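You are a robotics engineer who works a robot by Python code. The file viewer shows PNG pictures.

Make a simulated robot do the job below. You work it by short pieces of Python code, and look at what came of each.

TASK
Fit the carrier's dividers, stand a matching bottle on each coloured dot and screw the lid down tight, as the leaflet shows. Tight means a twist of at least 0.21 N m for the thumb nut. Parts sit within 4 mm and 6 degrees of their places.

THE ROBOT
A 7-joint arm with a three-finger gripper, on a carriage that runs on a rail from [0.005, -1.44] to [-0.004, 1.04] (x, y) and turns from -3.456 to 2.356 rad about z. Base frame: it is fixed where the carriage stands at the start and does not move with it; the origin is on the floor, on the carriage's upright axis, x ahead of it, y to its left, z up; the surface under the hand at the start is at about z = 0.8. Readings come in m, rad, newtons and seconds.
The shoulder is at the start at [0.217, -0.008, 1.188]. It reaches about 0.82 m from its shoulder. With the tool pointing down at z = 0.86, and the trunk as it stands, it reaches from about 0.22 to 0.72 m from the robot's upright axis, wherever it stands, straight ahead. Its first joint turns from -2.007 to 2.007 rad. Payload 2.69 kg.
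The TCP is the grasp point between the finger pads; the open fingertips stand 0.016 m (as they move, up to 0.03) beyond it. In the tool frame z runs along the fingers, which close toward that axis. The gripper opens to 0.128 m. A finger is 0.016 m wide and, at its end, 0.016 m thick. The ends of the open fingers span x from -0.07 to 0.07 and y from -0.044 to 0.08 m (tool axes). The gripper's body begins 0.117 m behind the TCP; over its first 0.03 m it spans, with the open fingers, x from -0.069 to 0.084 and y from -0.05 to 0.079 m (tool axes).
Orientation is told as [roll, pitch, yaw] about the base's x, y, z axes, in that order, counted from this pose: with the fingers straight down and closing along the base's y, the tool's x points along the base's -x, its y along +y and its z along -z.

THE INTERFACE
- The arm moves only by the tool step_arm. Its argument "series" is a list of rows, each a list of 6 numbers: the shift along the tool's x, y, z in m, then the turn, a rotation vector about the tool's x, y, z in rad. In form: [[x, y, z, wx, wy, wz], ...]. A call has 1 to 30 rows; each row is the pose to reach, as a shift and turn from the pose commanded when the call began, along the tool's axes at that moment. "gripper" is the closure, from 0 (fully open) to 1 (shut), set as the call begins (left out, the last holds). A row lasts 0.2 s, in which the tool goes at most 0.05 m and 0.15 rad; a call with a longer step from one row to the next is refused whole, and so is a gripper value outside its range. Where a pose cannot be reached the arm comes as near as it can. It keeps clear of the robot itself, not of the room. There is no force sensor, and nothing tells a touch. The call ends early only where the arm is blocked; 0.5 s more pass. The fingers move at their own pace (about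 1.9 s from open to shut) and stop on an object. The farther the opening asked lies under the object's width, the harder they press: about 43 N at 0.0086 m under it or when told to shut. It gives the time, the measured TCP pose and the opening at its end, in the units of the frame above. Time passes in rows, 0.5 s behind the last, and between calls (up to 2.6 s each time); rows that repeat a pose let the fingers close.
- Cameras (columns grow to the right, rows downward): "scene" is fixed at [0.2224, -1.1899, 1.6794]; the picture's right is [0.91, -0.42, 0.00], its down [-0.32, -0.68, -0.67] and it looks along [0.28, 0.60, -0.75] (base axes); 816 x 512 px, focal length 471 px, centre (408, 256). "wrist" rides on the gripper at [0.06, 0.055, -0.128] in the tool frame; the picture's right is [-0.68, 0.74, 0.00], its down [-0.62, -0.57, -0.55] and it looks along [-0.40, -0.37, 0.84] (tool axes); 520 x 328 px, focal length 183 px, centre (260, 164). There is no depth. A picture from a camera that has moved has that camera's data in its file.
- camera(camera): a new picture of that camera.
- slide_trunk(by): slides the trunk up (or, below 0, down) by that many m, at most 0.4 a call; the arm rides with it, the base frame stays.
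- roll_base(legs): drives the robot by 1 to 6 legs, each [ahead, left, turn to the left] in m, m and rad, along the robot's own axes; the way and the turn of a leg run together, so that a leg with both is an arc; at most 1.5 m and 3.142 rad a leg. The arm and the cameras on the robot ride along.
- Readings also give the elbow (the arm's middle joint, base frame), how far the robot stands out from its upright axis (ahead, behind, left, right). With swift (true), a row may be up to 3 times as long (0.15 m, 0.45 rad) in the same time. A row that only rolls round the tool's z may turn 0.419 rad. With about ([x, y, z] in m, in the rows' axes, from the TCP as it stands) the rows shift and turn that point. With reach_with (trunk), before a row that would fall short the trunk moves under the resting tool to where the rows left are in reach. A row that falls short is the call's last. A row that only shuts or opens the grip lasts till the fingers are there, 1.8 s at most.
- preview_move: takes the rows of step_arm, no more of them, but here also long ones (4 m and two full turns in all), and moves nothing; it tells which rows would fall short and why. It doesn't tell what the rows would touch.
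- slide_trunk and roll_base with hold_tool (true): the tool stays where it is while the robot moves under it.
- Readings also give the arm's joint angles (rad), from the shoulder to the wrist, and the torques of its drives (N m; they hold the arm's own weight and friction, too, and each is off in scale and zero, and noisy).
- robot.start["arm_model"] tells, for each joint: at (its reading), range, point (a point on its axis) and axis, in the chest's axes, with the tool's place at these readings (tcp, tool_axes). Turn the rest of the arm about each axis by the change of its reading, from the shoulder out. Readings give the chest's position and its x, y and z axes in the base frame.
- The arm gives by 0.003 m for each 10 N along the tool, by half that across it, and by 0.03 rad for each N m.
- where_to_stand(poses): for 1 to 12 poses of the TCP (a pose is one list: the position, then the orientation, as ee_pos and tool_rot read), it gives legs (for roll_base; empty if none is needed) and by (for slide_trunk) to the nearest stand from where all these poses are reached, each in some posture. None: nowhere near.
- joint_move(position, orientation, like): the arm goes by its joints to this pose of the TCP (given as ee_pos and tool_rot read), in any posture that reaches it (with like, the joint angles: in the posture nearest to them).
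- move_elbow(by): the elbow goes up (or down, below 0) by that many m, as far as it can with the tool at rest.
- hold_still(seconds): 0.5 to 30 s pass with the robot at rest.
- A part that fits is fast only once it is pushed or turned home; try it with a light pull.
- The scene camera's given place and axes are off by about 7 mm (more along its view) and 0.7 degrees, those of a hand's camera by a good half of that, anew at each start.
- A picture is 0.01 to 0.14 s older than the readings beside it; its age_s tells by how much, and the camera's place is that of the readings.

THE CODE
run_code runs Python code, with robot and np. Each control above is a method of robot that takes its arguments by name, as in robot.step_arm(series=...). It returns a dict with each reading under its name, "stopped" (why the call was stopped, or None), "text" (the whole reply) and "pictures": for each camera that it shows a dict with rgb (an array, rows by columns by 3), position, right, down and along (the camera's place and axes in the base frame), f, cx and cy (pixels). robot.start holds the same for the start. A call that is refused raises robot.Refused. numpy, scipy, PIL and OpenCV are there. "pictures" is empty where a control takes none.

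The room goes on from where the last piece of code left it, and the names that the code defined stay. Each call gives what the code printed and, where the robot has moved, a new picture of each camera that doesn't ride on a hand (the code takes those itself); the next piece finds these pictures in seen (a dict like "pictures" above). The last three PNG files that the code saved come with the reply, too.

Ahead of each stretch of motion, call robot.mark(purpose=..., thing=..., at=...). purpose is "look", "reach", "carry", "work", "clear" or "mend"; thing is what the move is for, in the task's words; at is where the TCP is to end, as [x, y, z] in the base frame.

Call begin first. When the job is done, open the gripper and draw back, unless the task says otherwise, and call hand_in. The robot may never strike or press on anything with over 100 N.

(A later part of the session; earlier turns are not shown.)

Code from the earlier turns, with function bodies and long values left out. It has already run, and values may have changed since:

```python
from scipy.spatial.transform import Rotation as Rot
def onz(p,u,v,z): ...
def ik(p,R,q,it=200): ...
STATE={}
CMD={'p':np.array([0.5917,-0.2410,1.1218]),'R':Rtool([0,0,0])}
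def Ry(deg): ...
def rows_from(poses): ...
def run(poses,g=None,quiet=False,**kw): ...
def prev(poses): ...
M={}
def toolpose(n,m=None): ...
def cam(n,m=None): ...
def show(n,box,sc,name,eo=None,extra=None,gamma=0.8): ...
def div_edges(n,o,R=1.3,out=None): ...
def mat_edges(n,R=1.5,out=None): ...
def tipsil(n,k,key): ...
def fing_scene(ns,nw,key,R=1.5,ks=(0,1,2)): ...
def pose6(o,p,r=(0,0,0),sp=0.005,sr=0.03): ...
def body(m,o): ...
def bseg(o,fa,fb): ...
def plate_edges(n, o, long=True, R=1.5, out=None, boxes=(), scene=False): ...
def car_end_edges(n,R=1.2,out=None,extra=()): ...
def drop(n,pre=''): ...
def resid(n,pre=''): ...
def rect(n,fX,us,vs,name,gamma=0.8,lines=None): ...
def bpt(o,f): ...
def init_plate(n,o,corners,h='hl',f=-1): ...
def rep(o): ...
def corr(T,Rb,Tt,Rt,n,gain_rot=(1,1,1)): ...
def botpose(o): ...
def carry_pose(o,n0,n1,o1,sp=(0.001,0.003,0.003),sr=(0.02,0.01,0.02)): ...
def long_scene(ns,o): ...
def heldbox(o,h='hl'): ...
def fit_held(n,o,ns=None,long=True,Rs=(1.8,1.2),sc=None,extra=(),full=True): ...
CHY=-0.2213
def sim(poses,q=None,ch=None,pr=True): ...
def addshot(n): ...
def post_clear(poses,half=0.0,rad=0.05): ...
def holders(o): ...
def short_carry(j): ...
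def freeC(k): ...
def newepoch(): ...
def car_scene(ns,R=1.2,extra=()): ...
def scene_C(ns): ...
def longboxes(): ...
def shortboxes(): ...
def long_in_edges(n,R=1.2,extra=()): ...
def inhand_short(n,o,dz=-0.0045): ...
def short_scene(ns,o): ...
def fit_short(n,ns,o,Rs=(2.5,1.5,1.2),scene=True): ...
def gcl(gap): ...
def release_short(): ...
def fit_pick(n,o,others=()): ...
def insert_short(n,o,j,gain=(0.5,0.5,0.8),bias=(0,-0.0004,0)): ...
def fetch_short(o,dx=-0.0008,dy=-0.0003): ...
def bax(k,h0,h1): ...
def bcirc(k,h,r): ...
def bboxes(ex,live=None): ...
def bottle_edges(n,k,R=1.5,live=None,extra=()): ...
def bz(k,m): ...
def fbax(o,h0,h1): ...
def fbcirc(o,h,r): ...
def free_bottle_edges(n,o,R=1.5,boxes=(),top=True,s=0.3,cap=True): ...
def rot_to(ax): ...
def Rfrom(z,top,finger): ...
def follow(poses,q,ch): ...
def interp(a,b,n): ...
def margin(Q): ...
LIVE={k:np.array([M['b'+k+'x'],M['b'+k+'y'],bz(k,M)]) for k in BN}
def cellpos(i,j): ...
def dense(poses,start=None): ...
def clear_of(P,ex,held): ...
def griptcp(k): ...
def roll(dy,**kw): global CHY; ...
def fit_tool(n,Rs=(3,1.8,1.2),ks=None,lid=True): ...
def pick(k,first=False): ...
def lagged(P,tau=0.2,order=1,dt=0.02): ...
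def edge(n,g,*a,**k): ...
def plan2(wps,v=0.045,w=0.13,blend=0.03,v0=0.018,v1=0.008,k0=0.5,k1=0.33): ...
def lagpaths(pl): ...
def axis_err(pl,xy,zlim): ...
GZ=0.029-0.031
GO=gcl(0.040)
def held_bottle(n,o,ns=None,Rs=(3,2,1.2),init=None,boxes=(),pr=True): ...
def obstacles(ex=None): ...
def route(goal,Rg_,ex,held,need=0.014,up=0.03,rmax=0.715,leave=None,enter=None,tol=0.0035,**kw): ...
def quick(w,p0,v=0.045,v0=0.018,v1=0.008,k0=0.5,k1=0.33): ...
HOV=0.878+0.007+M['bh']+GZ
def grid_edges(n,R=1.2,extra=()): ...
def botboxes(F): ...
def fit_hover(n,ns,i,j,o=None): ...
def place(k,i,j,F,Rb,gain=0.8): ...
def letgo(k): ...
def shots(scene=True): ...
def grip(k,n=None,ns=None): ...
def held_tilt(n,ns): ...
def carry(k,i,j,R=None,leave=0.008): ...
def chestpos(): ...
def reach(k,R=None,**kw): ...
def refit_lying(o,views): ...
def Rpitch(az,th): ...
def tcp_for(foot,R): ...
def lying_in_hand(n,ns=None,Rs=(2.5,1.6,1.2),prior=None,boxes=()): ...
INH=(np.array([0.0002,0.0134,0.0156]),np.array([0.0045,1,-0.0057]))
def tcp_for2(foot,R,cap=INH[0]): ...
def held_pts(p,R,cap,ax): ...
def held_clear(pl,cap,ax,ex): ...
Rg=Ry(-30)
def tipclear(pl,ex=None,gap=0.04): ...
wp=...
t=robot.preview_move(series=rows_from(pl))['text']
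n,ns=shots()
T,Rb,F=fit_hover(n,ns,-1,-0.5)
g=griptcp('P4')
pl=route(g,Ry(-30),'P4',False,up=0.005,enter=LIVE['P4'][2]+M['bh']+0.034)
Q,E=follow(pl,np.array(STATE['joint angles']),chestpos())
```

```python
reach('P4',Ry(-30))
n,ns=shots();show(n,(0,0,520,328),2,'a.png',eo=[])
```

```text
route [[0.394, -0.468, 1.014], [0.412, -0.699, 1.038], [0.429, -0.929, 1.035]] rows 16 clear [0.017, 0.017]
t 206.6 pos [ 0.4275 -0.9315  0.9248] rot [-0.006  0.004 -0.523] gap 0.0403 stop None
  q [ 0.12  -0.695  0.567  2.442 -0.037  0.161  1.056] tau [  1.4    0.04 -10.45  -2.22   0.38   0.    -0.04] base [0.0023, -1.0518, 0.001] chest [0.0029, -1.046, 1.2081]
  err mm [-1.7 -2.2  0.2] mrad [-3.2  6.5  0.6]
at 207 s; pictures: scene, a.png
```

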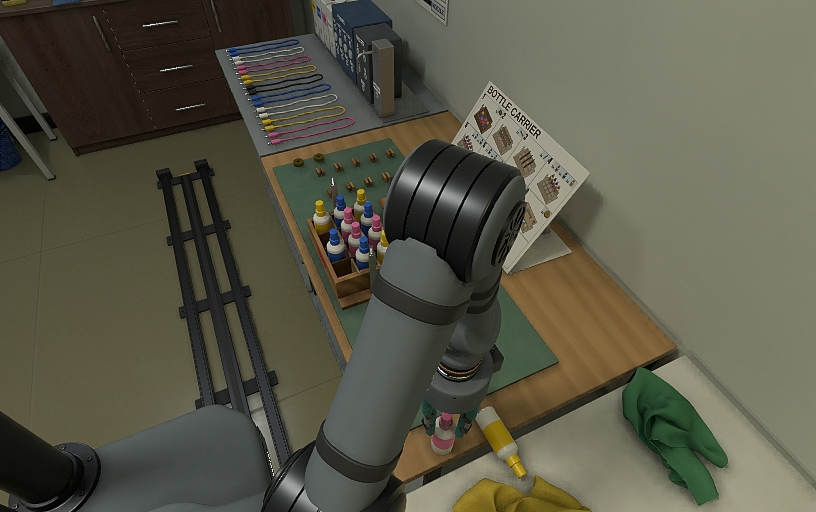

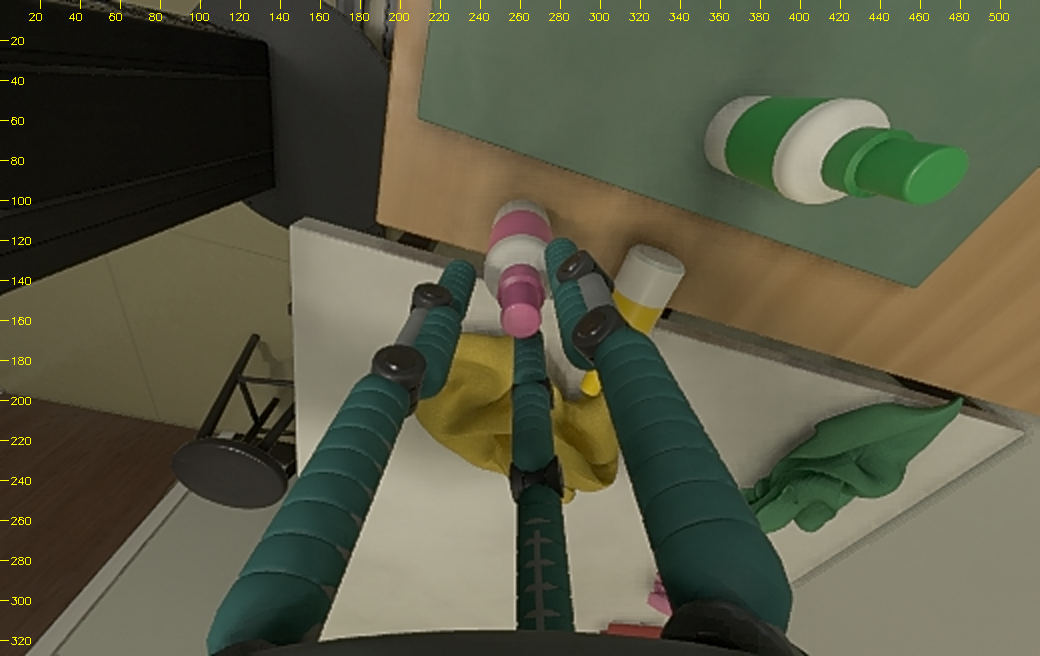

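```python
grip('P4',n,ns)
c=cellpos(-1,0.5);robot.mark(purpose='carry',thing='pink bottle',at=list(c+[0,0,M['bh']+GZ]))
p0=CMD['p'].copy();R0=CMD['R']
r=run([(p0+[0,0,z],R0) for z in (0.008,0.03,0.052,0.06)])
r=roll(0.135)
n,ns=shots();T,Rb,F=held_bottle(n,'h'+n[1:],ns)
```

```text
tool [ 0.4282 -0.9307  0.9254] minus cmd mm [-1.  -1.4  0.8] rot [-3.1  6.4  0.6]
h55 cap-tool mm [1.8 1.1 0.8] tilt mrad [ 4. -8.] foot [ 0.4295 -0.9287  0.7995]
neck-tool [1.  1.4] [1.8 1.3]
gap 0.0237
t 208.5 pos [ 0.4286 -0.9286  0.9839] rot [-0.006  0.004 -0.523] gap 0.0237 stop None
  q [ 0.101 -0.667  0.344  2.412 -0.113  0.452  0.974] tau [  0.95   0.24 -10.33  -3.62   0.28   0.04   0.01] base [0.0023, -1.0518, 0.001] chest [0.0031, -1.0457, 1.208]
  err mm [-1.8 -0.2 -0.7] mrad [-3.2  6.5  0.6]
moved [[-0.0001  0.1351 -0.0006]
 [ 0.0003  0.135   0.0003]
 [-0.0013  0.1344 -0.0006]] None
t 210.1 pos [ 0.4285 -0.7935  0.9833] rot [-0.005  0.002 -0.522] gap 0.0237 stop None
  q [ 0.101 -0.668  0.342  2.414 -0.113  0.452  0.974] tau [  1.25   0.65 -10.    -4.09   0.18   0.17  -0.01] base [0.0003, -0.9106, 0.005] chest [0.0034, -0.9107, 1.2083]
h56 cap-tool mm [0.9 0.  2.1] tilt mrad [ 0. -7.] foot [ 0.43   -0.793   0.8594]
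at 210 s; pictures: scene
```

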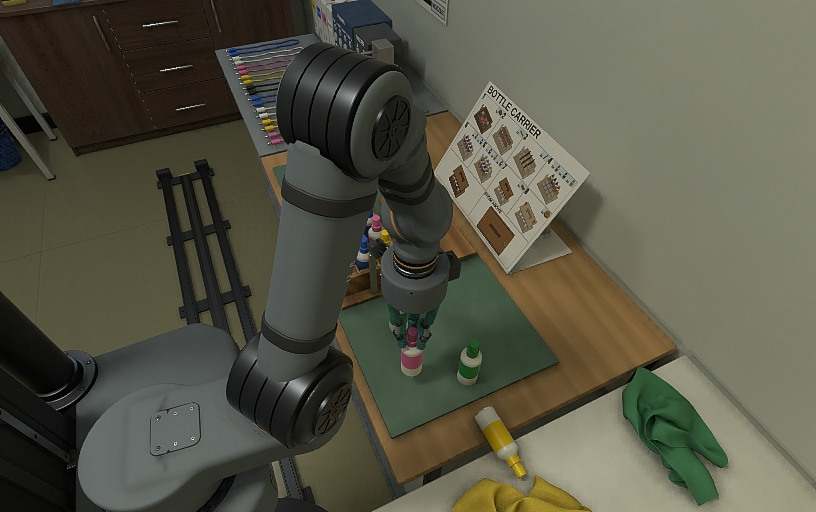

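```python
pl=route(np.r_[c[:2],HOV+0.001],Ry(-30),'P4',True,up=0.01)
Q,E=follow(pl,np.array(STATE['joint angles']),chestpos());print(len(pl),E,margin(Q).round(2));print(np.c_[Q.round(2),np.array([p for p,R in pl]).round(3),clear_of(np.array([p for p,R in pl]),'P4',True).round(3)])
prev(pl)
```

```text
route [[0.43, -0.794, 0.995], [0.412, -0.606, 1.139], [0.394, -0.418, 1.136]] rows 16 clear [0.008, 0.0081]
16 6.141955480703035e-06 [1.3  1.69 0.51 0.18 2.36 1.19 1.7 ]
[[ 0.08  -0.66   0.3    2.38  -0.14   0.53   0.97   0.43  -0.786  0.999  0.076]
 [ 0.03  -0.67   0.26   2.34  -0.16   0.64   0.99   0.428 -0.765  1.016  0.062]
 [-0.04  -0.67   0.22   2.25  -0.2    0.78   1.02   0.425 -0.734  1.04   0.04 ]
 [-0.11  -0.66   0.2    2.14  -0.25   0.94   1.04   0.421 -0.699  1.067  0.019]
 [-0.18  -0.65   0.19   2.01  -0.3    1.1    1.06   0.418 -0.664  1.094  0.035]
 [-0.25  -0.63   0.21   1.86  -0.35   1.26   1.06   0.414 -0.629  1.121  0.05 ]
 [-0.33  -0.61   0.27   1.7   -0.39   1.38   1.07   0.41  -0.588  1.137  0.045]
 [-0.41  -0.58   0.36   1.56  -0.42   1.45   1.1    0.406 -0.544  1.138  0.046]
 [-0.49  -0.54   0.47   1.39  -0.45   1.53   1.11   0.402 -0.5    1.137  0.065]
 [-0.59  -0.48   0.58   1.19  -0.49   1.64   1.1    0.398 -0.456  1.136  0.064]
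 [-0.66  -0.43   0.7    1.04  -0.51   1.67   1.11   0.394 -0.42   1.118  0.049]
 [-0.62  -0.49   0.74   1.14  -0.43   1.49   1.19   0.394 -0.418  1.077  0.02 ]
 [-0.59  -0.52   0.78   1.2   -0.39   1.38   1.24   0.394 -0.418  1.05   0.019]
 [-0.58  -0.54   0.8    1.23  -0.37   1.31   1.27   0.394 -0.418  1.031  0.01 ]
 [-0.57  -0.55   0.82   1.24  -0.35   1.27   1.29   0.394 -0.418  1.019  0.01 ]
 [-0.57  -0.55   0.84   1.25  -0.34   1.24   1.3    0.394 -0.418  1.011  0.008]]
every row is in reach
at 210 s; pictures: scene
```

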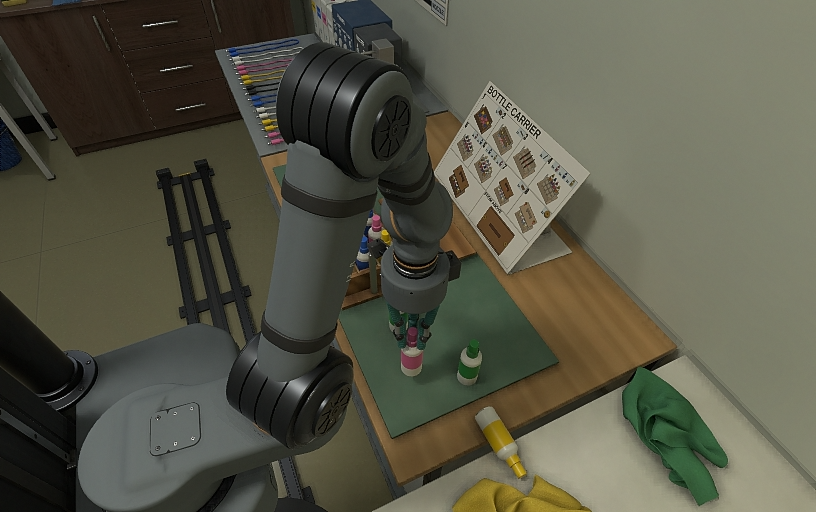

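```python
del LIVE['P4'];r=run(pl)
n,ns=shots();T,Rb,F=fit_hover(n,ns,-1,0.5);show(n,(130,20,390,280),3,'a.png')
```

```text
t 213.8 pos [ 0.3927 -0.4173  1.0092] rot [-0.005  0.004 -0.524] gap 0.0237 stop None
  q [-0.586 -0.527  0.824  1.278 -0.335  1.227  1.299] tau [  1.37  -0.38 -19.37  -6.49   0.4   -0.04  -0.01] base [0.0003, -0.9101, 0.005] chest [0.0034, -0.9108, 1.2083]
  err mm [-1.1  0.7 -1.4] mrad [-2.3  6.  -0.4]
h57 cap-tool mm [ 0.3 -0.3  1.3] tilt mrad [-19. -11.] foot [ 0.3955 -0.4165  0.885 ]
C [ 0.4438 -0.4431 -0.0022] tool-cmd [-1.   0.3 -0.3] cell-foot mm [ -1.6  -1.4 -64.3]
at 214 s; pictures: scene, a.png
```

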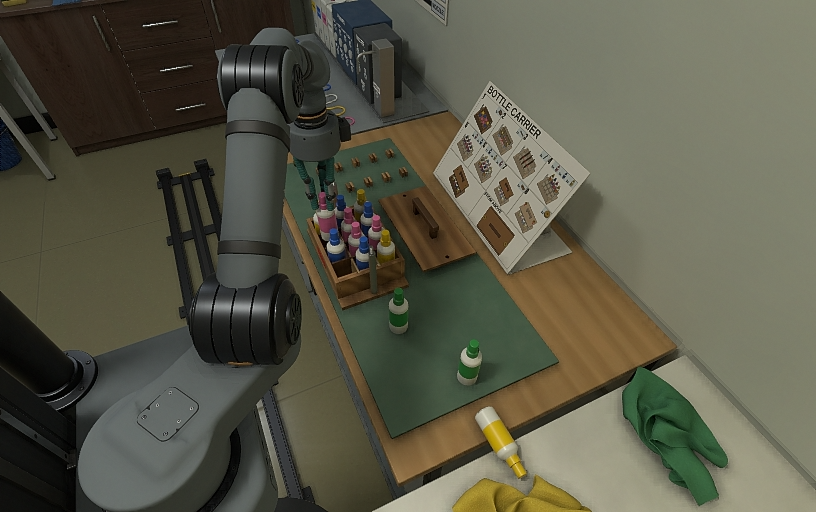

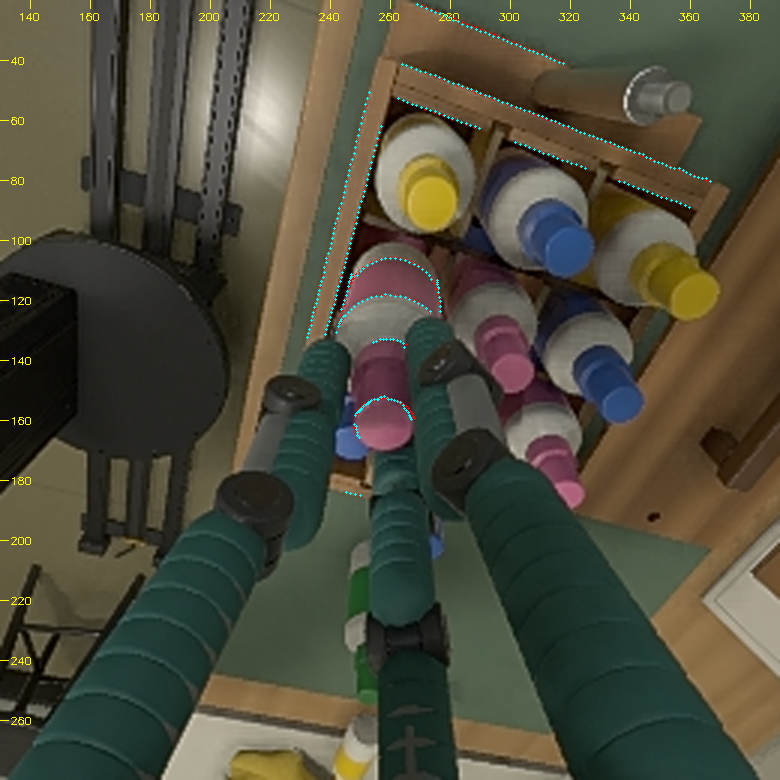

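```python
place('P4',-1,0.5,F,Rb);letgo('P4')
n,ns=shots()
print(body(M,'Y4'))
T4,a4=refit_lying('Y4',[ns,'S56'])
show(ns,(450,390,560,500),8,'a.png')
```

```text
t 215.4 pos [ 0.3915 -0.4182  0.9469] rot [-0.005  0.004 -0.524] gap 0.0237 stop None
  q [-0.562 -0.562  0.941  1.33  -0.271  1.025  1.37 ] tau [  1.29   0.08 -16.92  -5.08   0.47  -0.07  -0.02] base [0.0003, -0.9102, 0.005] chest [0.0025, -0.9114, 1.2091]
  err mm [-1.4  0.7  0.3] mrad [-2.3  6.  -0.4]
(array([ 0.525 , -1.0421,  0.8234]), array([[ 0.9999,  0.0153,  0.0026],
       [ 0.0019,  0.0453, -0.999 ],
       [-0.0154,  0.9989,  0.0453]]))
cap [ 0.526  -1.0414  0.8204] axis [ 0.0168 -0.9998  0.0093]
at 217 s; pictures: scene, a.png
```

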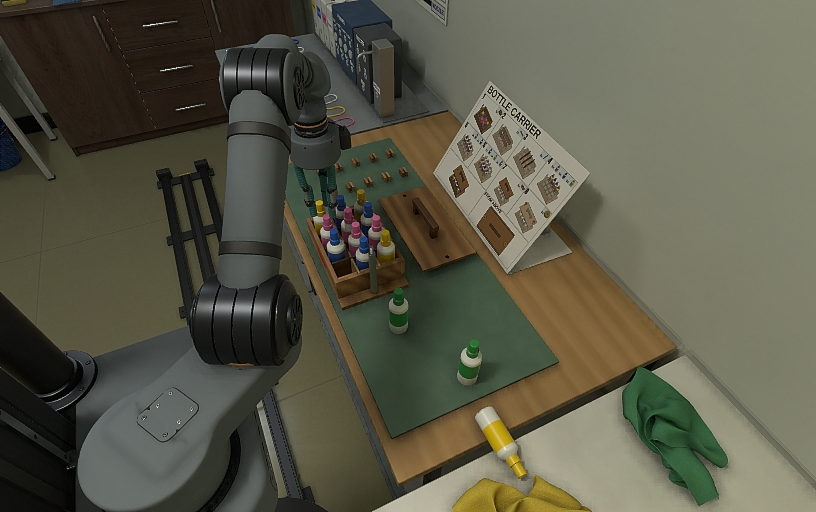

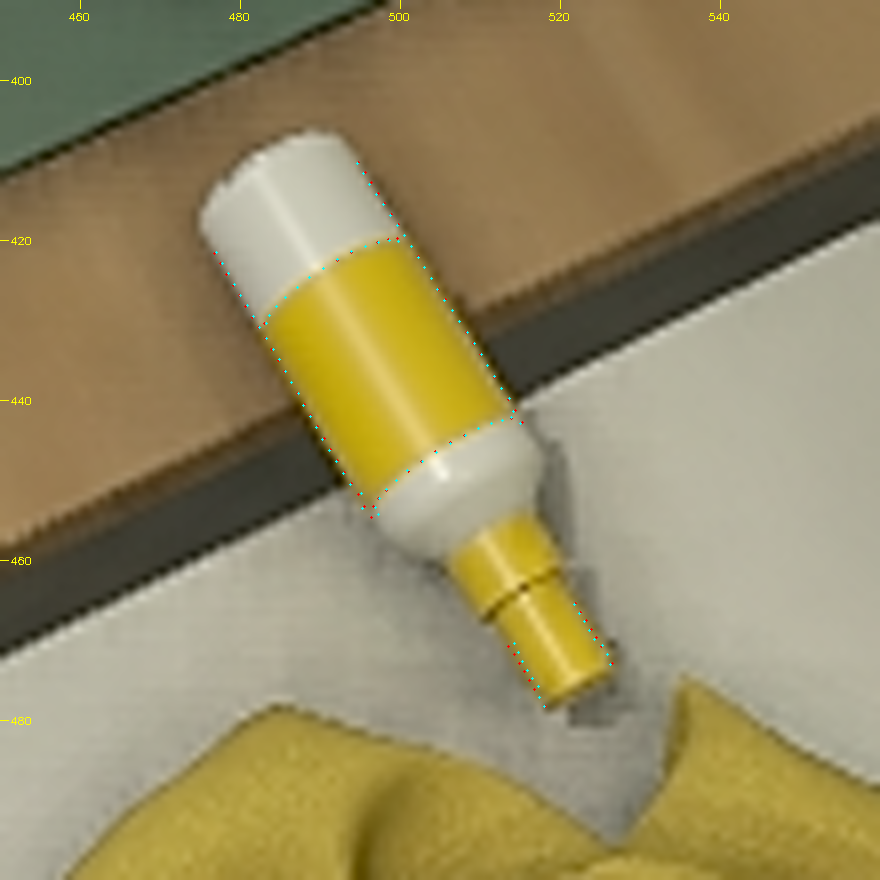

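```python
az4=np.degrees(np.arctan2(a4[1],a4[0]));R4=Rpitch(az4,0);g4=T4-R4@[0,0.016,0.0158];print(az4,g4)
cs=cam(ns);print([onz(cs,np.array(u),z).round(3) for u,z in (((536,475),0.8),((536,475),0.82),((527,495),0.8),((485,478),0.82))])
wp=[(CMD['p']+[0,-0.005,0.03],CMD['R']),(np.array([0.47,-0.66,1.04]),Ry(-85)),(np.array([0.52,-0.93,1.0]),Ry(-155)),(g4+[0,0,0.10],R4),(g4+[0,0,0.045],R4)]
pl=plan2(wp,v=0.045,w=0.14,blend=0.03)
Q,E=follow(pl+[(g4,R4)],np.array(STATE['joint angles']),chestpos());print(len(pl),E,margin(Q).round(2));print(np.c_[Q[:-1].round(2),np.array([p for p,R in pl]).round(3),tipclear(pl,gap=0.044).round(3)],Q[-1].round(2))
prev(pl)
```

```text
-89.03738004746405 [ 0.5258 -1.0254  0.8362]
Traceback (most recent call last):
  File "code89", line 2, in <module>
    cs=cam(ns);print([onz(cs,np.array(u),z).round(3) for u,z in (((536,475),0.8),((536,475),0.82),((527,495),0.8),((485,478),0.82))])
                      ~~~^^^^^^^^^^^^^^^^^^
TypeError: onz() missing 1 required positional argument: 'z'
at 217 s; pictures: none, as the robot has not moved
```

```python
cs=cam(ns);print([onz(cs,*u,z).round(3) for u,z in (((536,475),0.8),((536,475),0.82),((527,495),0.8),((485,478),0.82))])
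wp=[(CMD['p']+[0,-0.005,0.03],CMD['R']),(np.array([0.47,-0.66,1.04]),Ry(-85)),(np.array([0.52,-0.93,1.0]),Ry(-155)),(g4+[0,0,0.10],R4),(g4+[0,0,0.045],R4)]
pl=plan2(wp,v=0.045,w=0.14,blend=0.03)
Q,E=follow(pl+[(g4,R4)],np.array(STATE['joint angles']),chestpos());print(len(pl),E,margin(Q).round(2));print(np.c_[Q[:-1].round(2),np.array([p for p,R in pl]).round(3),tipclear(pl,gap=0.044).round(3)],Q[-1].round(2))
prev(pl)
```

```text
[array([ 0.556, -1.046,  0.8  ]), array([ 0.548, -1.049,  0.82 ]), array([ 0.522, -1.067,  0.8  ]), array([ 0.465, -1.017,  0.82 ])]
24 8.670855207923158e-06 [1.37 1.77 0.67 0.39 2.53 1.65 0.13]
[[-0.58  -0.53   0.81   1.29  -0.33   1.22   1.3    0.393 -0.422  1.012  0.037]
 [-0.55  -0.54   0.75   1.37  -0.33   1.21   1.36   0.399 -0.443  1.025  0.049]
 [-0.49  -0.57   0.68   1.48  -0.31   1.14   1.47   0.409 -0.473  1.028  0.051]
 [-0.42  -0.58   0.62   1.6   -0.29   1.08   1.58   0.42  -0.508  1.03   0.038]
 [-0.37  -0.59   0.56   1.69  -0.28   1.03   1.68   0.431 -0.542  1.032  0.033]
 [-0.31  -0.58   0.51   1.78  -0.26   0.99   1.77   0.442 -0.576  1.034  0.039]
 [-0.26  -0.57   0.47   1.85  -0.25   0.96   1.85   0.454 -0.61   1.037  0.041]
 [-0.21  -0.54   0.43   1.91  -0.25   0.94   1.93   0.465 -0.644  1.039  0.059]
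 [-0.17  -0.52   0.4    1.97  -0.24   0.9    2.01   0.473 -0.676  1.038  0.072]
 [-0.12  -0.5    0.38   2.03  -0.22   0.85   2.09   0.479 -0.707  1.033  0.067]
 [-0.08  -0.47   0.36   2.08  -0.21   0.81   2.17   0.484 -0.738  1.029  0.07 ]
 [-0.04  -0.43   0.36   2.12  -0.2    0.77   2.25   0.49  -0.768  1.024  0.073]
 [ 0.    -0.4    0.35   2.15  -0.19   0.74   2.31   0.496 -0.799  1.019  0.055]
 [ 0.04  -0.35   0.36   2.17  -0.18   0.71   2.38   0.501 -0.829  1.015  0.05 ]
 [ 0.08  -0.31   0.37   2.18  -0.18   0.69   2.44   0.507 -0.86   1.01   0.046]
 [ 0.12  -0.27   0.39   2.18  -0.17   0.67   2.5    0.513 -0.891  1.006  0.044]
 [ 0.16  -0.22   0.41   2.16  -0.17   0.66   2.55   0.518 -0.921  1.     0.059]
 [ 0.2   -0.17   0.46   2.16  -0.15   0.6    2.62   0.521 -0.953  0.985  0.081]
 [ 0.24  -0.13   0.54   2.15  -0.13   0.52   2.7    0.523 -0.984  0.964  0.093]
 [ 0.27  -0.08   0.61   2.13  -0.12   0.46   2.77   0.525 -1.013  0.943  0.073]
 [ 0.28  -0.06   0.69   2.12  -0.1    0.39   2.81   0.526 -1.024  0.919  0.049]
 [ 0.28  -0.06   0.75   2.11  -0.08   0.33   2.82   0.526 -1.025  0.901  0.031]
 [ 0.28  -0.06   0.79   2.1   -0.07   0.29   2.83   0.526 -1.025  0.889  0.019]
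 [ 0.28  -0.06   0.82   2.1   -0.07   0.26   2.84   0.526 -1.025  0.881  0.011]] [ 0.27 -0.05  0.97  2.05 -0.04  0.14  2.87]
every row is in reach
at 217 s; pictures: scene
```

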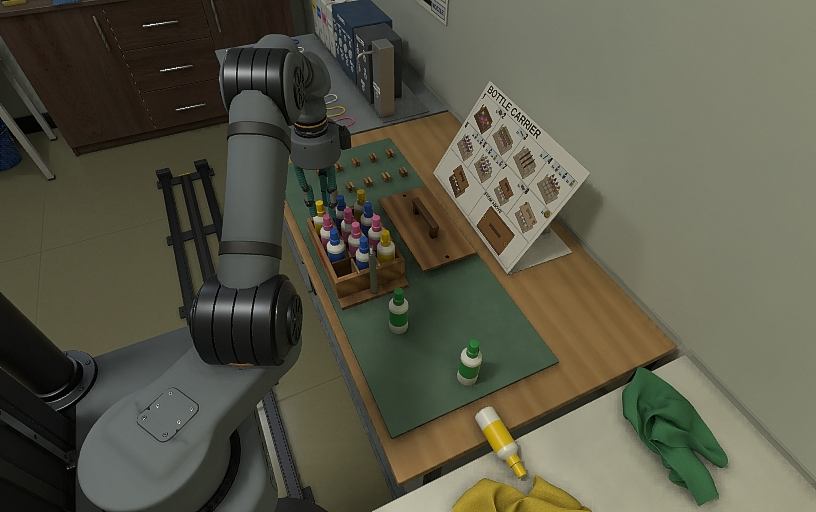

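```python
robot.mark(purpose='reach',thing='yellow bottle',at=list(g4))
r=run(pl,g=gcl(0.044))
n,ns=shots();fit_tool(n,lid=False) if False else None
T4,a4=refit_lying('Y4',[n,'S56','S58']);t,R=toolpose(n);print('in tool',(R.T@(T4-t)*1000).round(1),R.T@a4,'tool-cmd',(t-CMD['p'])*1000)
show(n,(160,20,380,260),4,'a.png')
```

```text
t 222.5 pos [ 0.5239 -1.0262  0.8815] rot [ 0.003 -0.002 -3.124] gap 0.044 stop None
  q [ 0.272 -0.042  0.81   2.112 -0.073  0.255  2.84 ] tau [ -0.09   0.14 -14.17  -2.67   0.33  -0.03   0.  ] base [0.0003, -0.9102, 0.005] chest [0.0027, -0.9112, 1.2091]
  err mm [-1.9 -0.8  0.3] mrad [-3.   1.9  0.8]
cap [ 0.5271 -1.0407  0.818 ] axis [ 0.0281 -0.9995 -0.0161]
in tool [ 2.5 14.8 63.2] [0.0106 0.9998 0.0191] tool-cmd [-1.3047 -0.2761 -0.1137]
at 223 s; pictures: scene, a.png
```

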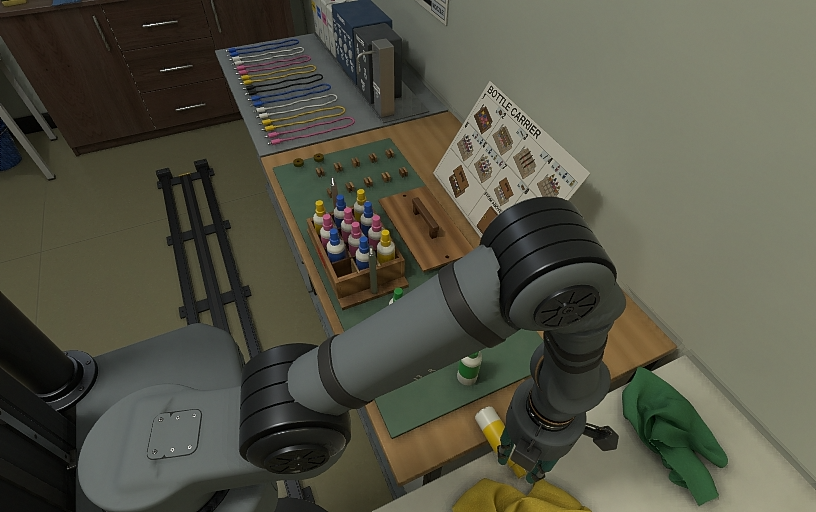

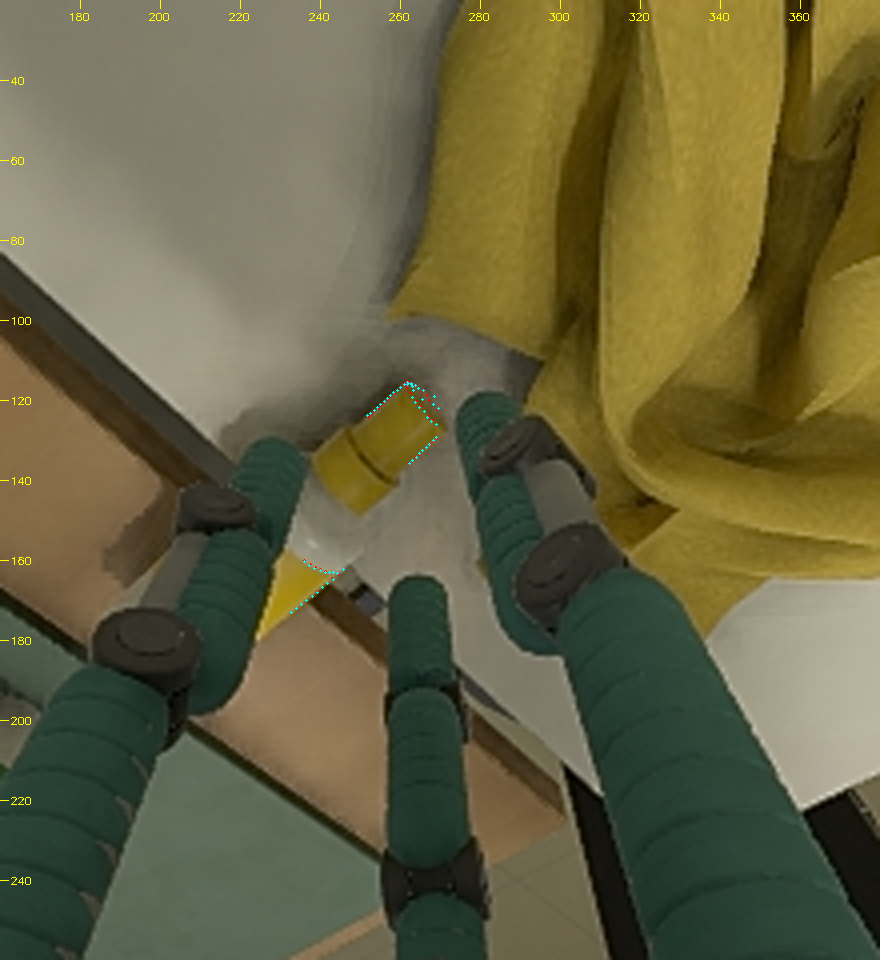

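```python
p0=CMD['p'].copy();R0=CMD['R'];R4=Rpitch(-88.6,0);d=R0@np.array([0.0023,-0.0011,0]);D=0.047
r=run([(p0+d*f+[0,0,-z],R4) for f,z in ((0.8,0.004),(1,0.015),(1,0.030),(1,0.041),(1,D))],g=gcl(0.0405))
n,ns=shots();T,Rb,F=lying_in_hand(n,None,prior=(np.array([0,0.016,0.016]),np.array([0,1,0.015])));show(n,(160,20,380,260),4,'a.png')
```

```text
t 224.0 pos [ 0.5272 -1.0254  0.8345] rot [ 0.001 -0.004 -3.118] gap 0.0407 stop None
  q [ 0.26  -0.028  0.969  2.053 -0.051  0.143  2.866] tau [  0.83   0.65 -14.45  -2.59   0.2   -0.03   0.01] base [0.0003, -0.9102, 0.005] chest [0.0025, -0.911, 1.2091]
  err mm [-0.8 -1.1  0.3] mrad [-1.1  4.  -0.8]
h60 in tool: cap mm [ 1.2 17.  14.5] axis [ 0.0102  0.9998 -0.0145] foot [ 0.5241 -0.9153  0.8177] world axis [ 0.0339 -0.9993  0.0155]
at 224 s; pictures: scene, a.png
```

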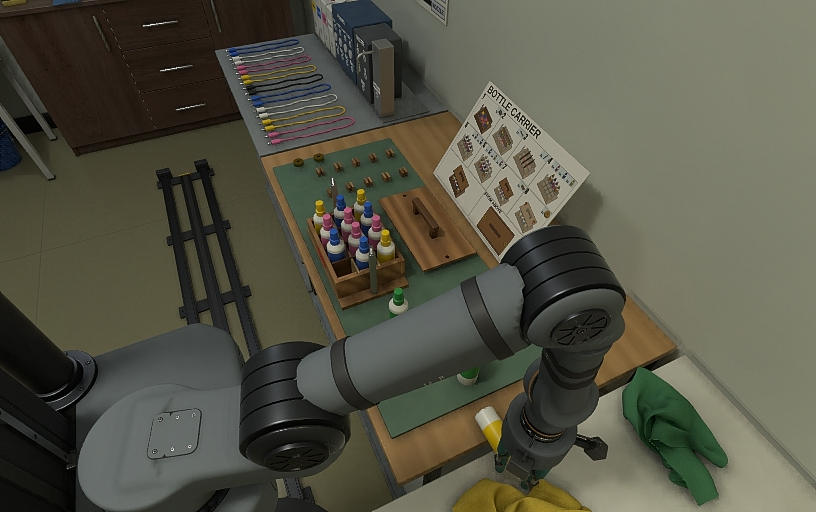

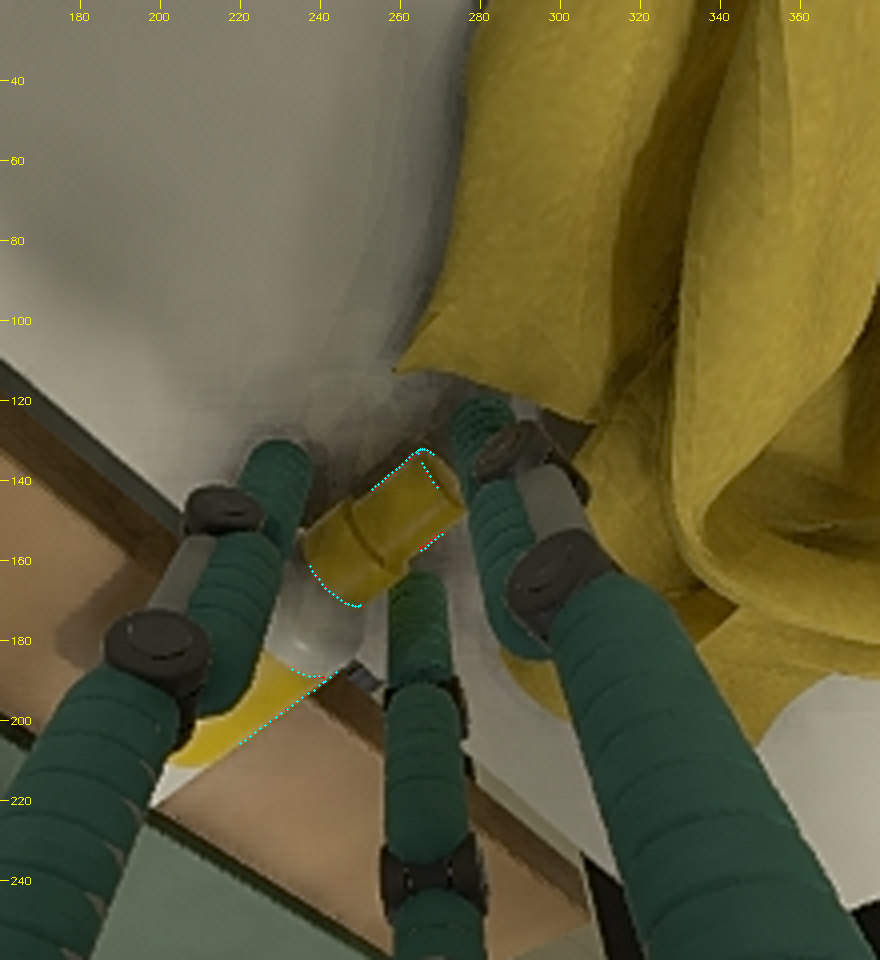

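```python
p1=CMD['p']+R4@np.array([0.0006,0.0015,0])
r=run([(p1,R4)]*2,g=gcl(0.0255),quiet=True);print(r['finger_gap'])
n,ns=shots(False);T,Rb,F=lying_in_hand(n,None,prior=INH);show(n,(160,60,360,240),4,'a.png')
```

```text
0.0279
h61 in tool: cap mm [ 0.6 13.5 15.1] axis [ 0.0066  1.     -0.0049] foot [ 0.5222 -0.9133  0.8187] world axis [ 0.0322 -0.9995  0.0059]
at 225 s; pictures: scene, a.png
```

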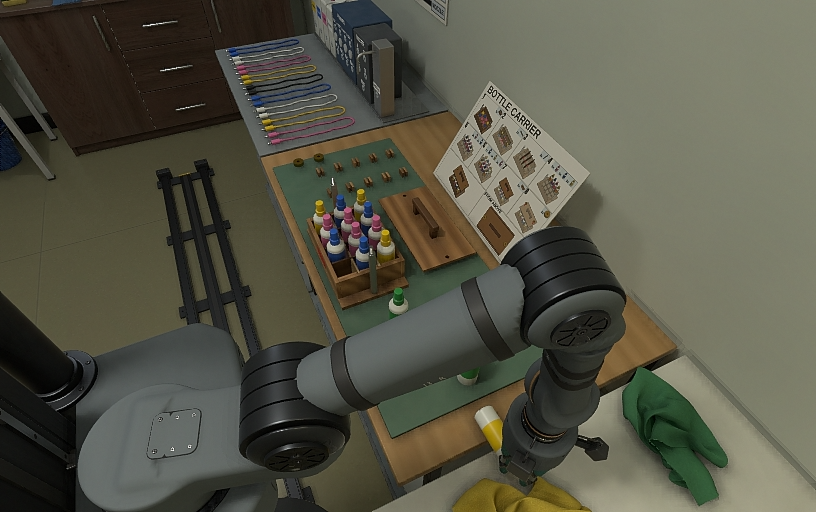

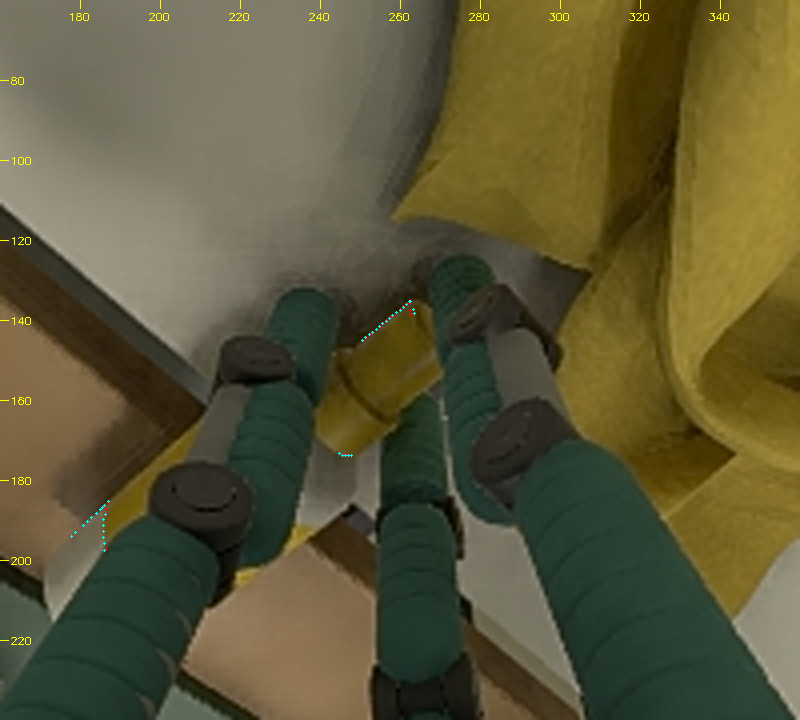

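```python
c=cellpos(-1,-1.5);Rf=Rpitch(63,90);g=tcp_for2(c,Rf)
robot.mark(purpose='carry',thing='yellow bottle',at=list(g))
p0=CMD['p'].copy()
r=run([(p0+[0,0,z],R4) for z in (0,0,0.003,0.015,0.04,0.06)],g=gcl(0.0222))
n,ns=shots();T,Rb,F=lying_in_hand(n,ns,prior=INH);show(n,(160,60,360,240),4,'a.png')
```

```text
t 226.5 pos [ 0.5256 -1.0256  0.8931] rot [ 0.003 -0.004 -3.116] gap 0.027 stop None
  q [ 0.258 -0.023  0.771  2.105 -0.093  0.309  2.819] tau [  0.68   0.23 -14.32  -3.61   0.22   0.11   0.  ] base [0.0003, -0.9102, 0.005] chest [0.0029, -0.9111, 1.2091]
  err mm [-3.1  0.2 -1.1] mrad [-3.1  3.9  1.2]
h62 in tool: cap mm [ 0.3 13.9 14.7] axis [ 0.0002  1.     -0.0006] foot [ 0.523  -0.9132  0.8782] world axis [ 0.0258 -0.9997  0.0036]
at 226 s; pictures: scene, a.png
```

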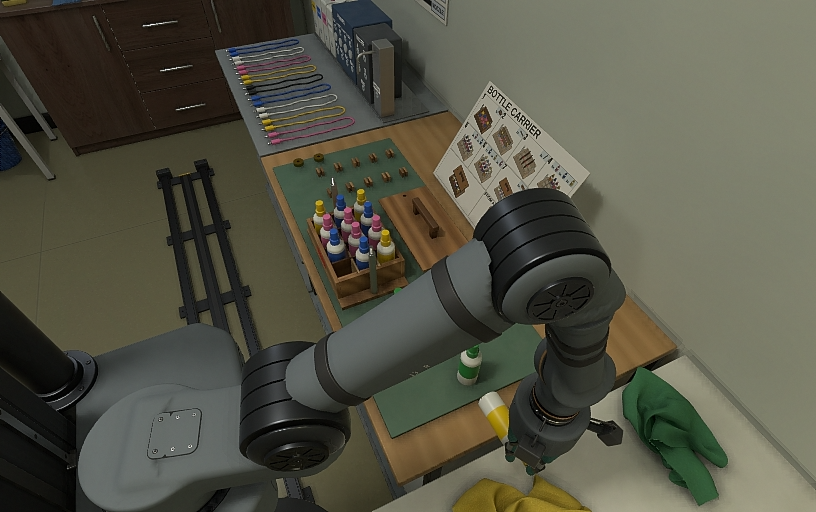

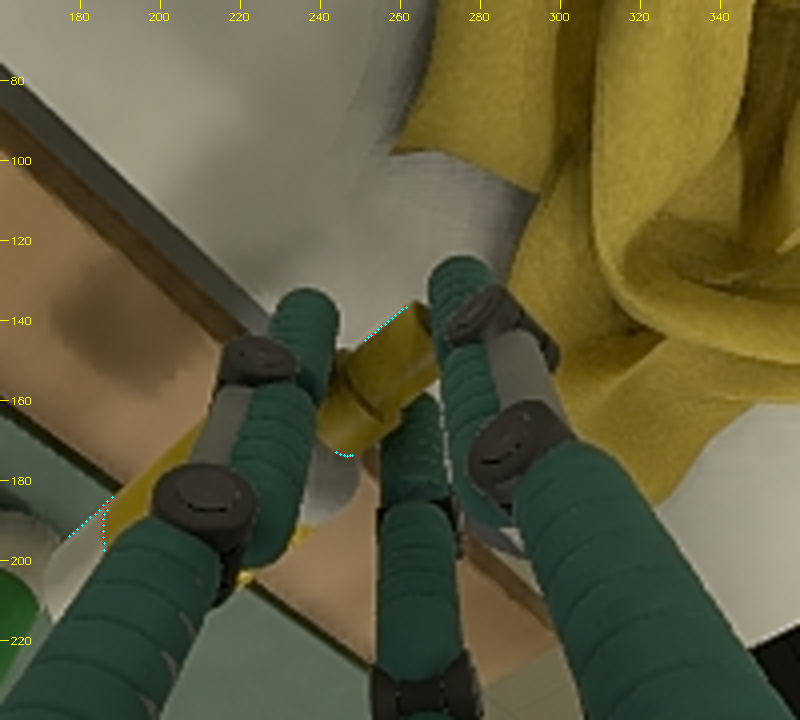

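```python
INH=(np.array([0.0003,0.0136,0.0152]),np.array([0.0,1,0.0]))
cw=cam('W55');print('white corner',onz(cw,152,109,0.8).round(3),onz(cw,146,113,0.8).round(3),'wood corner',onz(cw,188,111,0.8).round(3), onz(cw,148,240,0.8).round(3))
print(STATE['stands out'],STATE['elbow'])
wp=[(np.array([0.525,-1.02,0.98]),Rpitch(-70,0)),(np.array([0.505,-0.89,1.05]),Rpitch(-10,0)),(np.array([0.475,-0.72,1.07]),Rpitch(52,0))]
pl=plan2(wp,v=0.045,w=0.14,blend=0.03)
Q,E=follow(pl,np.array(STATE['joint angles']),chestpos());print(len(pl),E,margin(Q).round(2));print(np.c_[Q.round(2),np.array([p for p,R in pl]).round(3),held_clear(pl,*INH,'Y4').round(3)])
prev(pl)
q=Q[-1]
for yb in np.arange(CHY,-1.21,-0.048):
    q,e=ik(pl[-1][0]-np.array([0.002,yb,1.209]),pl[-1][1],q,40);print(round(yb,3),q.round(2),e)
```

```text
white corner [ 0.281 -0.97   0.8  ] [ 0.273 -0.978  0.8  ] wood corner [ 0.33  -0.957  0.8  ] [ 0.27  -1.291  0.8  ]
[0.608, 0.218, 2.162, 0.739] [0.4367, -1.0037, 1.3922]
21 8.127814092565121e-06 [1.66 1.7  0.57 0.42 2.59 1.84 0.25]
[[ 0.26  -0.04   0.73   2.1   -0.09   0.36   2.75   0.528 -1.025  0.909  0.04 ]
 [ 0.27  -0.06   0.66   2.11  -0.11   0.43   2.66   0.527 -1.023  0.931  0.042]
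 [ 0.29  -0.09   0.56   2.11  -0.14   0.55   2.52   0.526 -1.021  0.963  0.058]
 [ 0.3   -0.13   0.49   2.11  -0.16   0.63   2.39   0.523 -1.01   0.985  0.065]
 [ 0.29  -0.17   0.45   2.13  -0.17   0.65   2.29   0.521 -0.993  0.995  0.072]
 [ 0.28  -0.21   0.41   2.14  -0.18   0.68   2.19   0.518 -0.976  1.004  0.081]
 [ 0.26  -0.25   0.38   2.15  -0.18   0.72   2.1    0.516 -0.958  1.013  0.086]
 [ 0.25  -0.29   0.35   2.15  -0.19   0.75   2.     0.513 -0.941  1.022  0.088]
 [ 0.24  -0.33   0.32   2.15  -0.21   0.79   1.9    0.51  -0.924  1.032  0.086]
 [ 0.22  -0.36   0.29   2.14  -0.22   0.83   1.8    0.508 -0.907  1.041  0.086]
 [ 0.21  -0.4    0.27   2.13  -0.23   0.87   1.71   0.505 -0.889  1.049  0.087]
 [ 0.18  -0.44   0.26   2.12  -0.23   0.89   1.62   0.501 -0.867  1.053  0.087]
 [ 0.16  -0.48   0.26   2.11  -0.24   0.9    1.54   0.497 -0.846  1.055  0.088]
 [ 0.13  -0.51   0.26   2.1   -0.24   0.92   1.46   0.493 -0.824  1.058  0.091]
 [ 0.11  -0.55   0.26   2.08  -0.25   0.93   1.38   0.489 -0.802  1.06   0.096]
 [ 0.08  -0.58   0.27   2.05  -0.25   0.95   1.29   0.486 -0.78   1.063  0.104]
 [ 0.06  -0.61   0.28   2.03  -0.26   0.98   1.2    0.482 -0.758  1.065  0.114]
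 [ 0.04  -0.63   0.29   2.    -0.27   1.     1.14   0.479 -0.742  1.067  0.111]
 [ 0.02  -0.64   0.3    1.98  -0.27   1.01   1.09   0.477 -0.732  1.069  0.108]
 [ 0.01  -0.65   0.3    1.97  -0.27   1.02   1.06   0.476 -0.725  1.069  0.106]
 [ 0.01  -0.66   0.31   1.96  -0.27   1.02   1.04   0.475 -0.72   1.07   0.105]]
every row is in reach
-0.913 [ 0.01 -0.66  0.3   1.96 -0.27  1.02  1.04] 5.240685021583425e-07
-0.961 [-0.08 -0.65  0.37  1.85 -0.29  1.07  1.1 ] 2.986103266108984e-07
-1.009 [-0.17 -0.63  0.45  1.72 -0.31  1.14  1.15] 3.870133126887153e-07
-1.057 [-0.26 -0.59  0.54  1.57 -0.34  1.22  1.18] 5.776384555130888e-07
-1.105 [-0.35 -0.54  0.64  1.38 -0.37  1.32  1.19] 1.0885018277698426e-06
-1.153 [-0.46 -0.46  0.75  1.15 -0.42  1.46  1.17] 3.079328299468373e-06
-1.201 [-0.61 -0.33  0.91  0.85 -0.5   1.66  1.1 ] 2.9495015972954905e-06
at 226 s; pictures: scene
```

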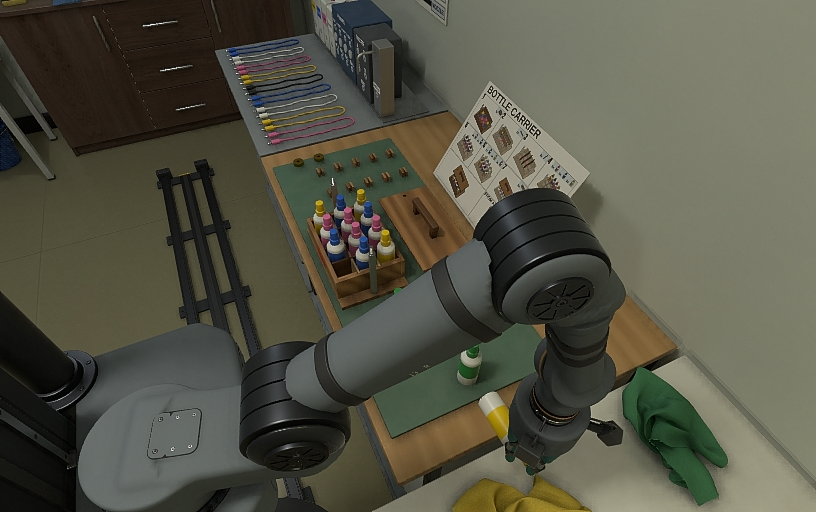

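```python
print([onz(cw,115,235,z).round(2) for z in (0.45,0.65)],[onz(cw,u,v,0).round(2) for u,v in((128,168),(146,180))])
r=run(pl)
n,ns=shots();T,Rb,F=lying_in_hand(n,ns,prior=INH);show(n,(0,0,520,328),2,'a.png')
```

```text
[array([-0.08, -1.9 ,  0.45]), array([ 0.08, -1.55,  0.65])] [array([-0.27, -1.82,  0.  ]), array([-0.15, -1.9 ,  0.  ])]
t 231.1 pos [ 0.4745 -0.7197  1.0707] rot [-0.001  0.006 -0.659] gap 0.027 stop None
  q [ 0.028 -0.679  0.305  1.962 -0.269  1.026  1.037] tau [  1.81   0.72 -12.39  -6.22   0.4    0.06  -0.09] base [0.0003, -0.9102, 0.005] chest [0.0026, -0.911, 1.2095]
  err mm [-0.5  0.3  0.7] mrad [2.9 5.3 4.2]
h63 in tool: cap mm [ 0.2 13.5 14.9] axis [ 0.0019  1.     -0.0089] foot [ 0.4054 -0.8092  1.0545] world axis [0.6109 0.7917 0.0079]
at 231 s; pictures: scene, a.png
```

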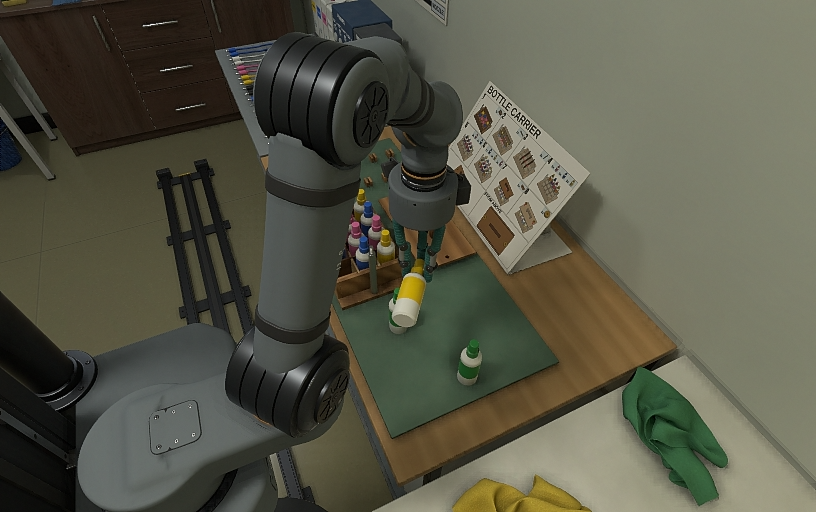

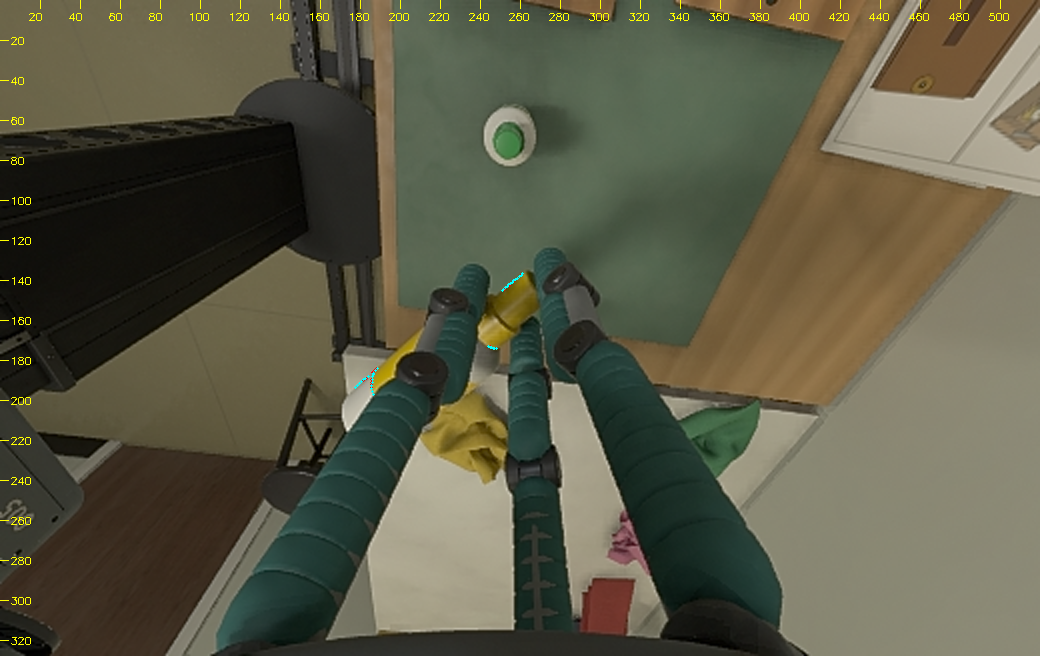

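```python
r=roll(-0.285,hold_tool=True)
cw=robot.camera(camera='wrist')['pictures']['wrist'];n,ns=shots();t,R=toolpose(n);print(t-CMD['p'],np.array(r['ee_pos'])-CMD['p'],Rot.from_matrix(R@CMD['R'].T).as_rotvec(),CHY)
```

```text
moved [[-0.0008 -0.0008 -0.0015]
 [ 0.0016 -0.2854 -0.001 ]
 [ 0.0006 -0.0018 -0.0008]] None
t 237.4 pos [ 0.4737 -0.7205  1.0692] rot [-0.002  0.005 -0.662] gap 0.027 stop None
  q [-0.593 -0.347  0.881  0.902 -0.482  1.625  1.119] tau [  1.47  -0.07 -19.96  -6.96   0.41   0.    -0.02] base [0.0036, -1.1956, -0.002] chest [0.0042, -1.1964, 1.2085]
[-0.0005 -0.0007 -0.0004] [-0.0013 -0.0005 -0.0008] [0.0015 0.0052 0.0012] -1.1984666666666666
at 237 s; pictures: scene
```

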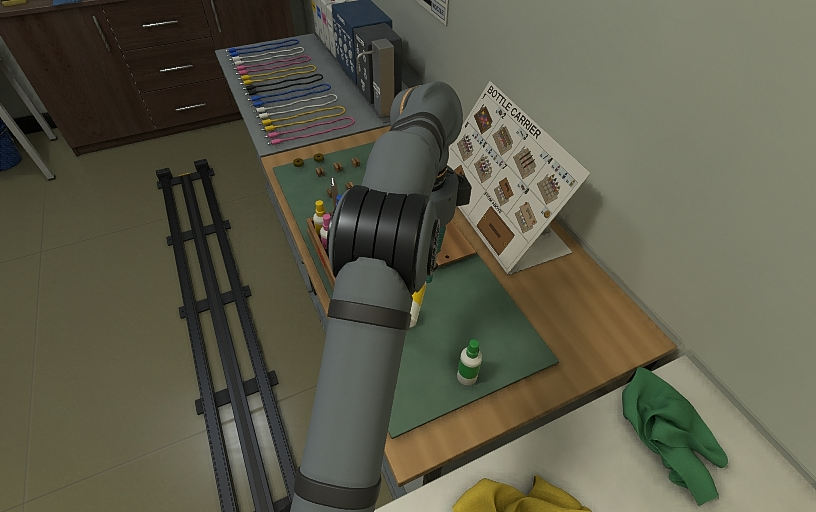

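```python
CHY=-1.1968
g=tcp_for2(c,Rf,INH[0]);print(g)
pl=plan2([(np.array([0.41,-0.63,1.085]),Rpitch(58,48)),(np.r_[g[:2]+[-0.004,-0.002],1.07],Rf),(g+[0,0.001,0.066],Rf)],v=0.04,w=0.12)
Q,E=follow(pl+[(g,Rf)],np.array(STATE['joint angles']),chestpos());print(len(pl),E,margin(Q).round(2),Q[-1].round(2))
print(held_clear(pl,*INH,'Y4').round(3));print(tipclear(pl+[(g,Rf)],'Y4',0.038).round(3))
prev(pl)
```

```text
[ 0.387  -0.5317  0.9337]
18 0.49007105311322124 [0.93 0.   0.34 0.   1.09 1.36 0.  ] [ 1.03 -2.35  2.36  0.03 -1.7   0.17  3.  ]
[0.103 0.101 0.099 0.094 0.088 0.081 0.074 0.067 0.061 0.056 0.041 0.031 0.031 0.024 0.02  0.01  0.009 0.009]
[0.109 0.108 0.108 0.109 0.109 0.106 0.102 0.099 0.092 0.085 0.081 0.08  0.082 0.074 0.051 0.037 0.029 0.024 0.007]
every row is in reach
at 237 s; pictures: scene
```

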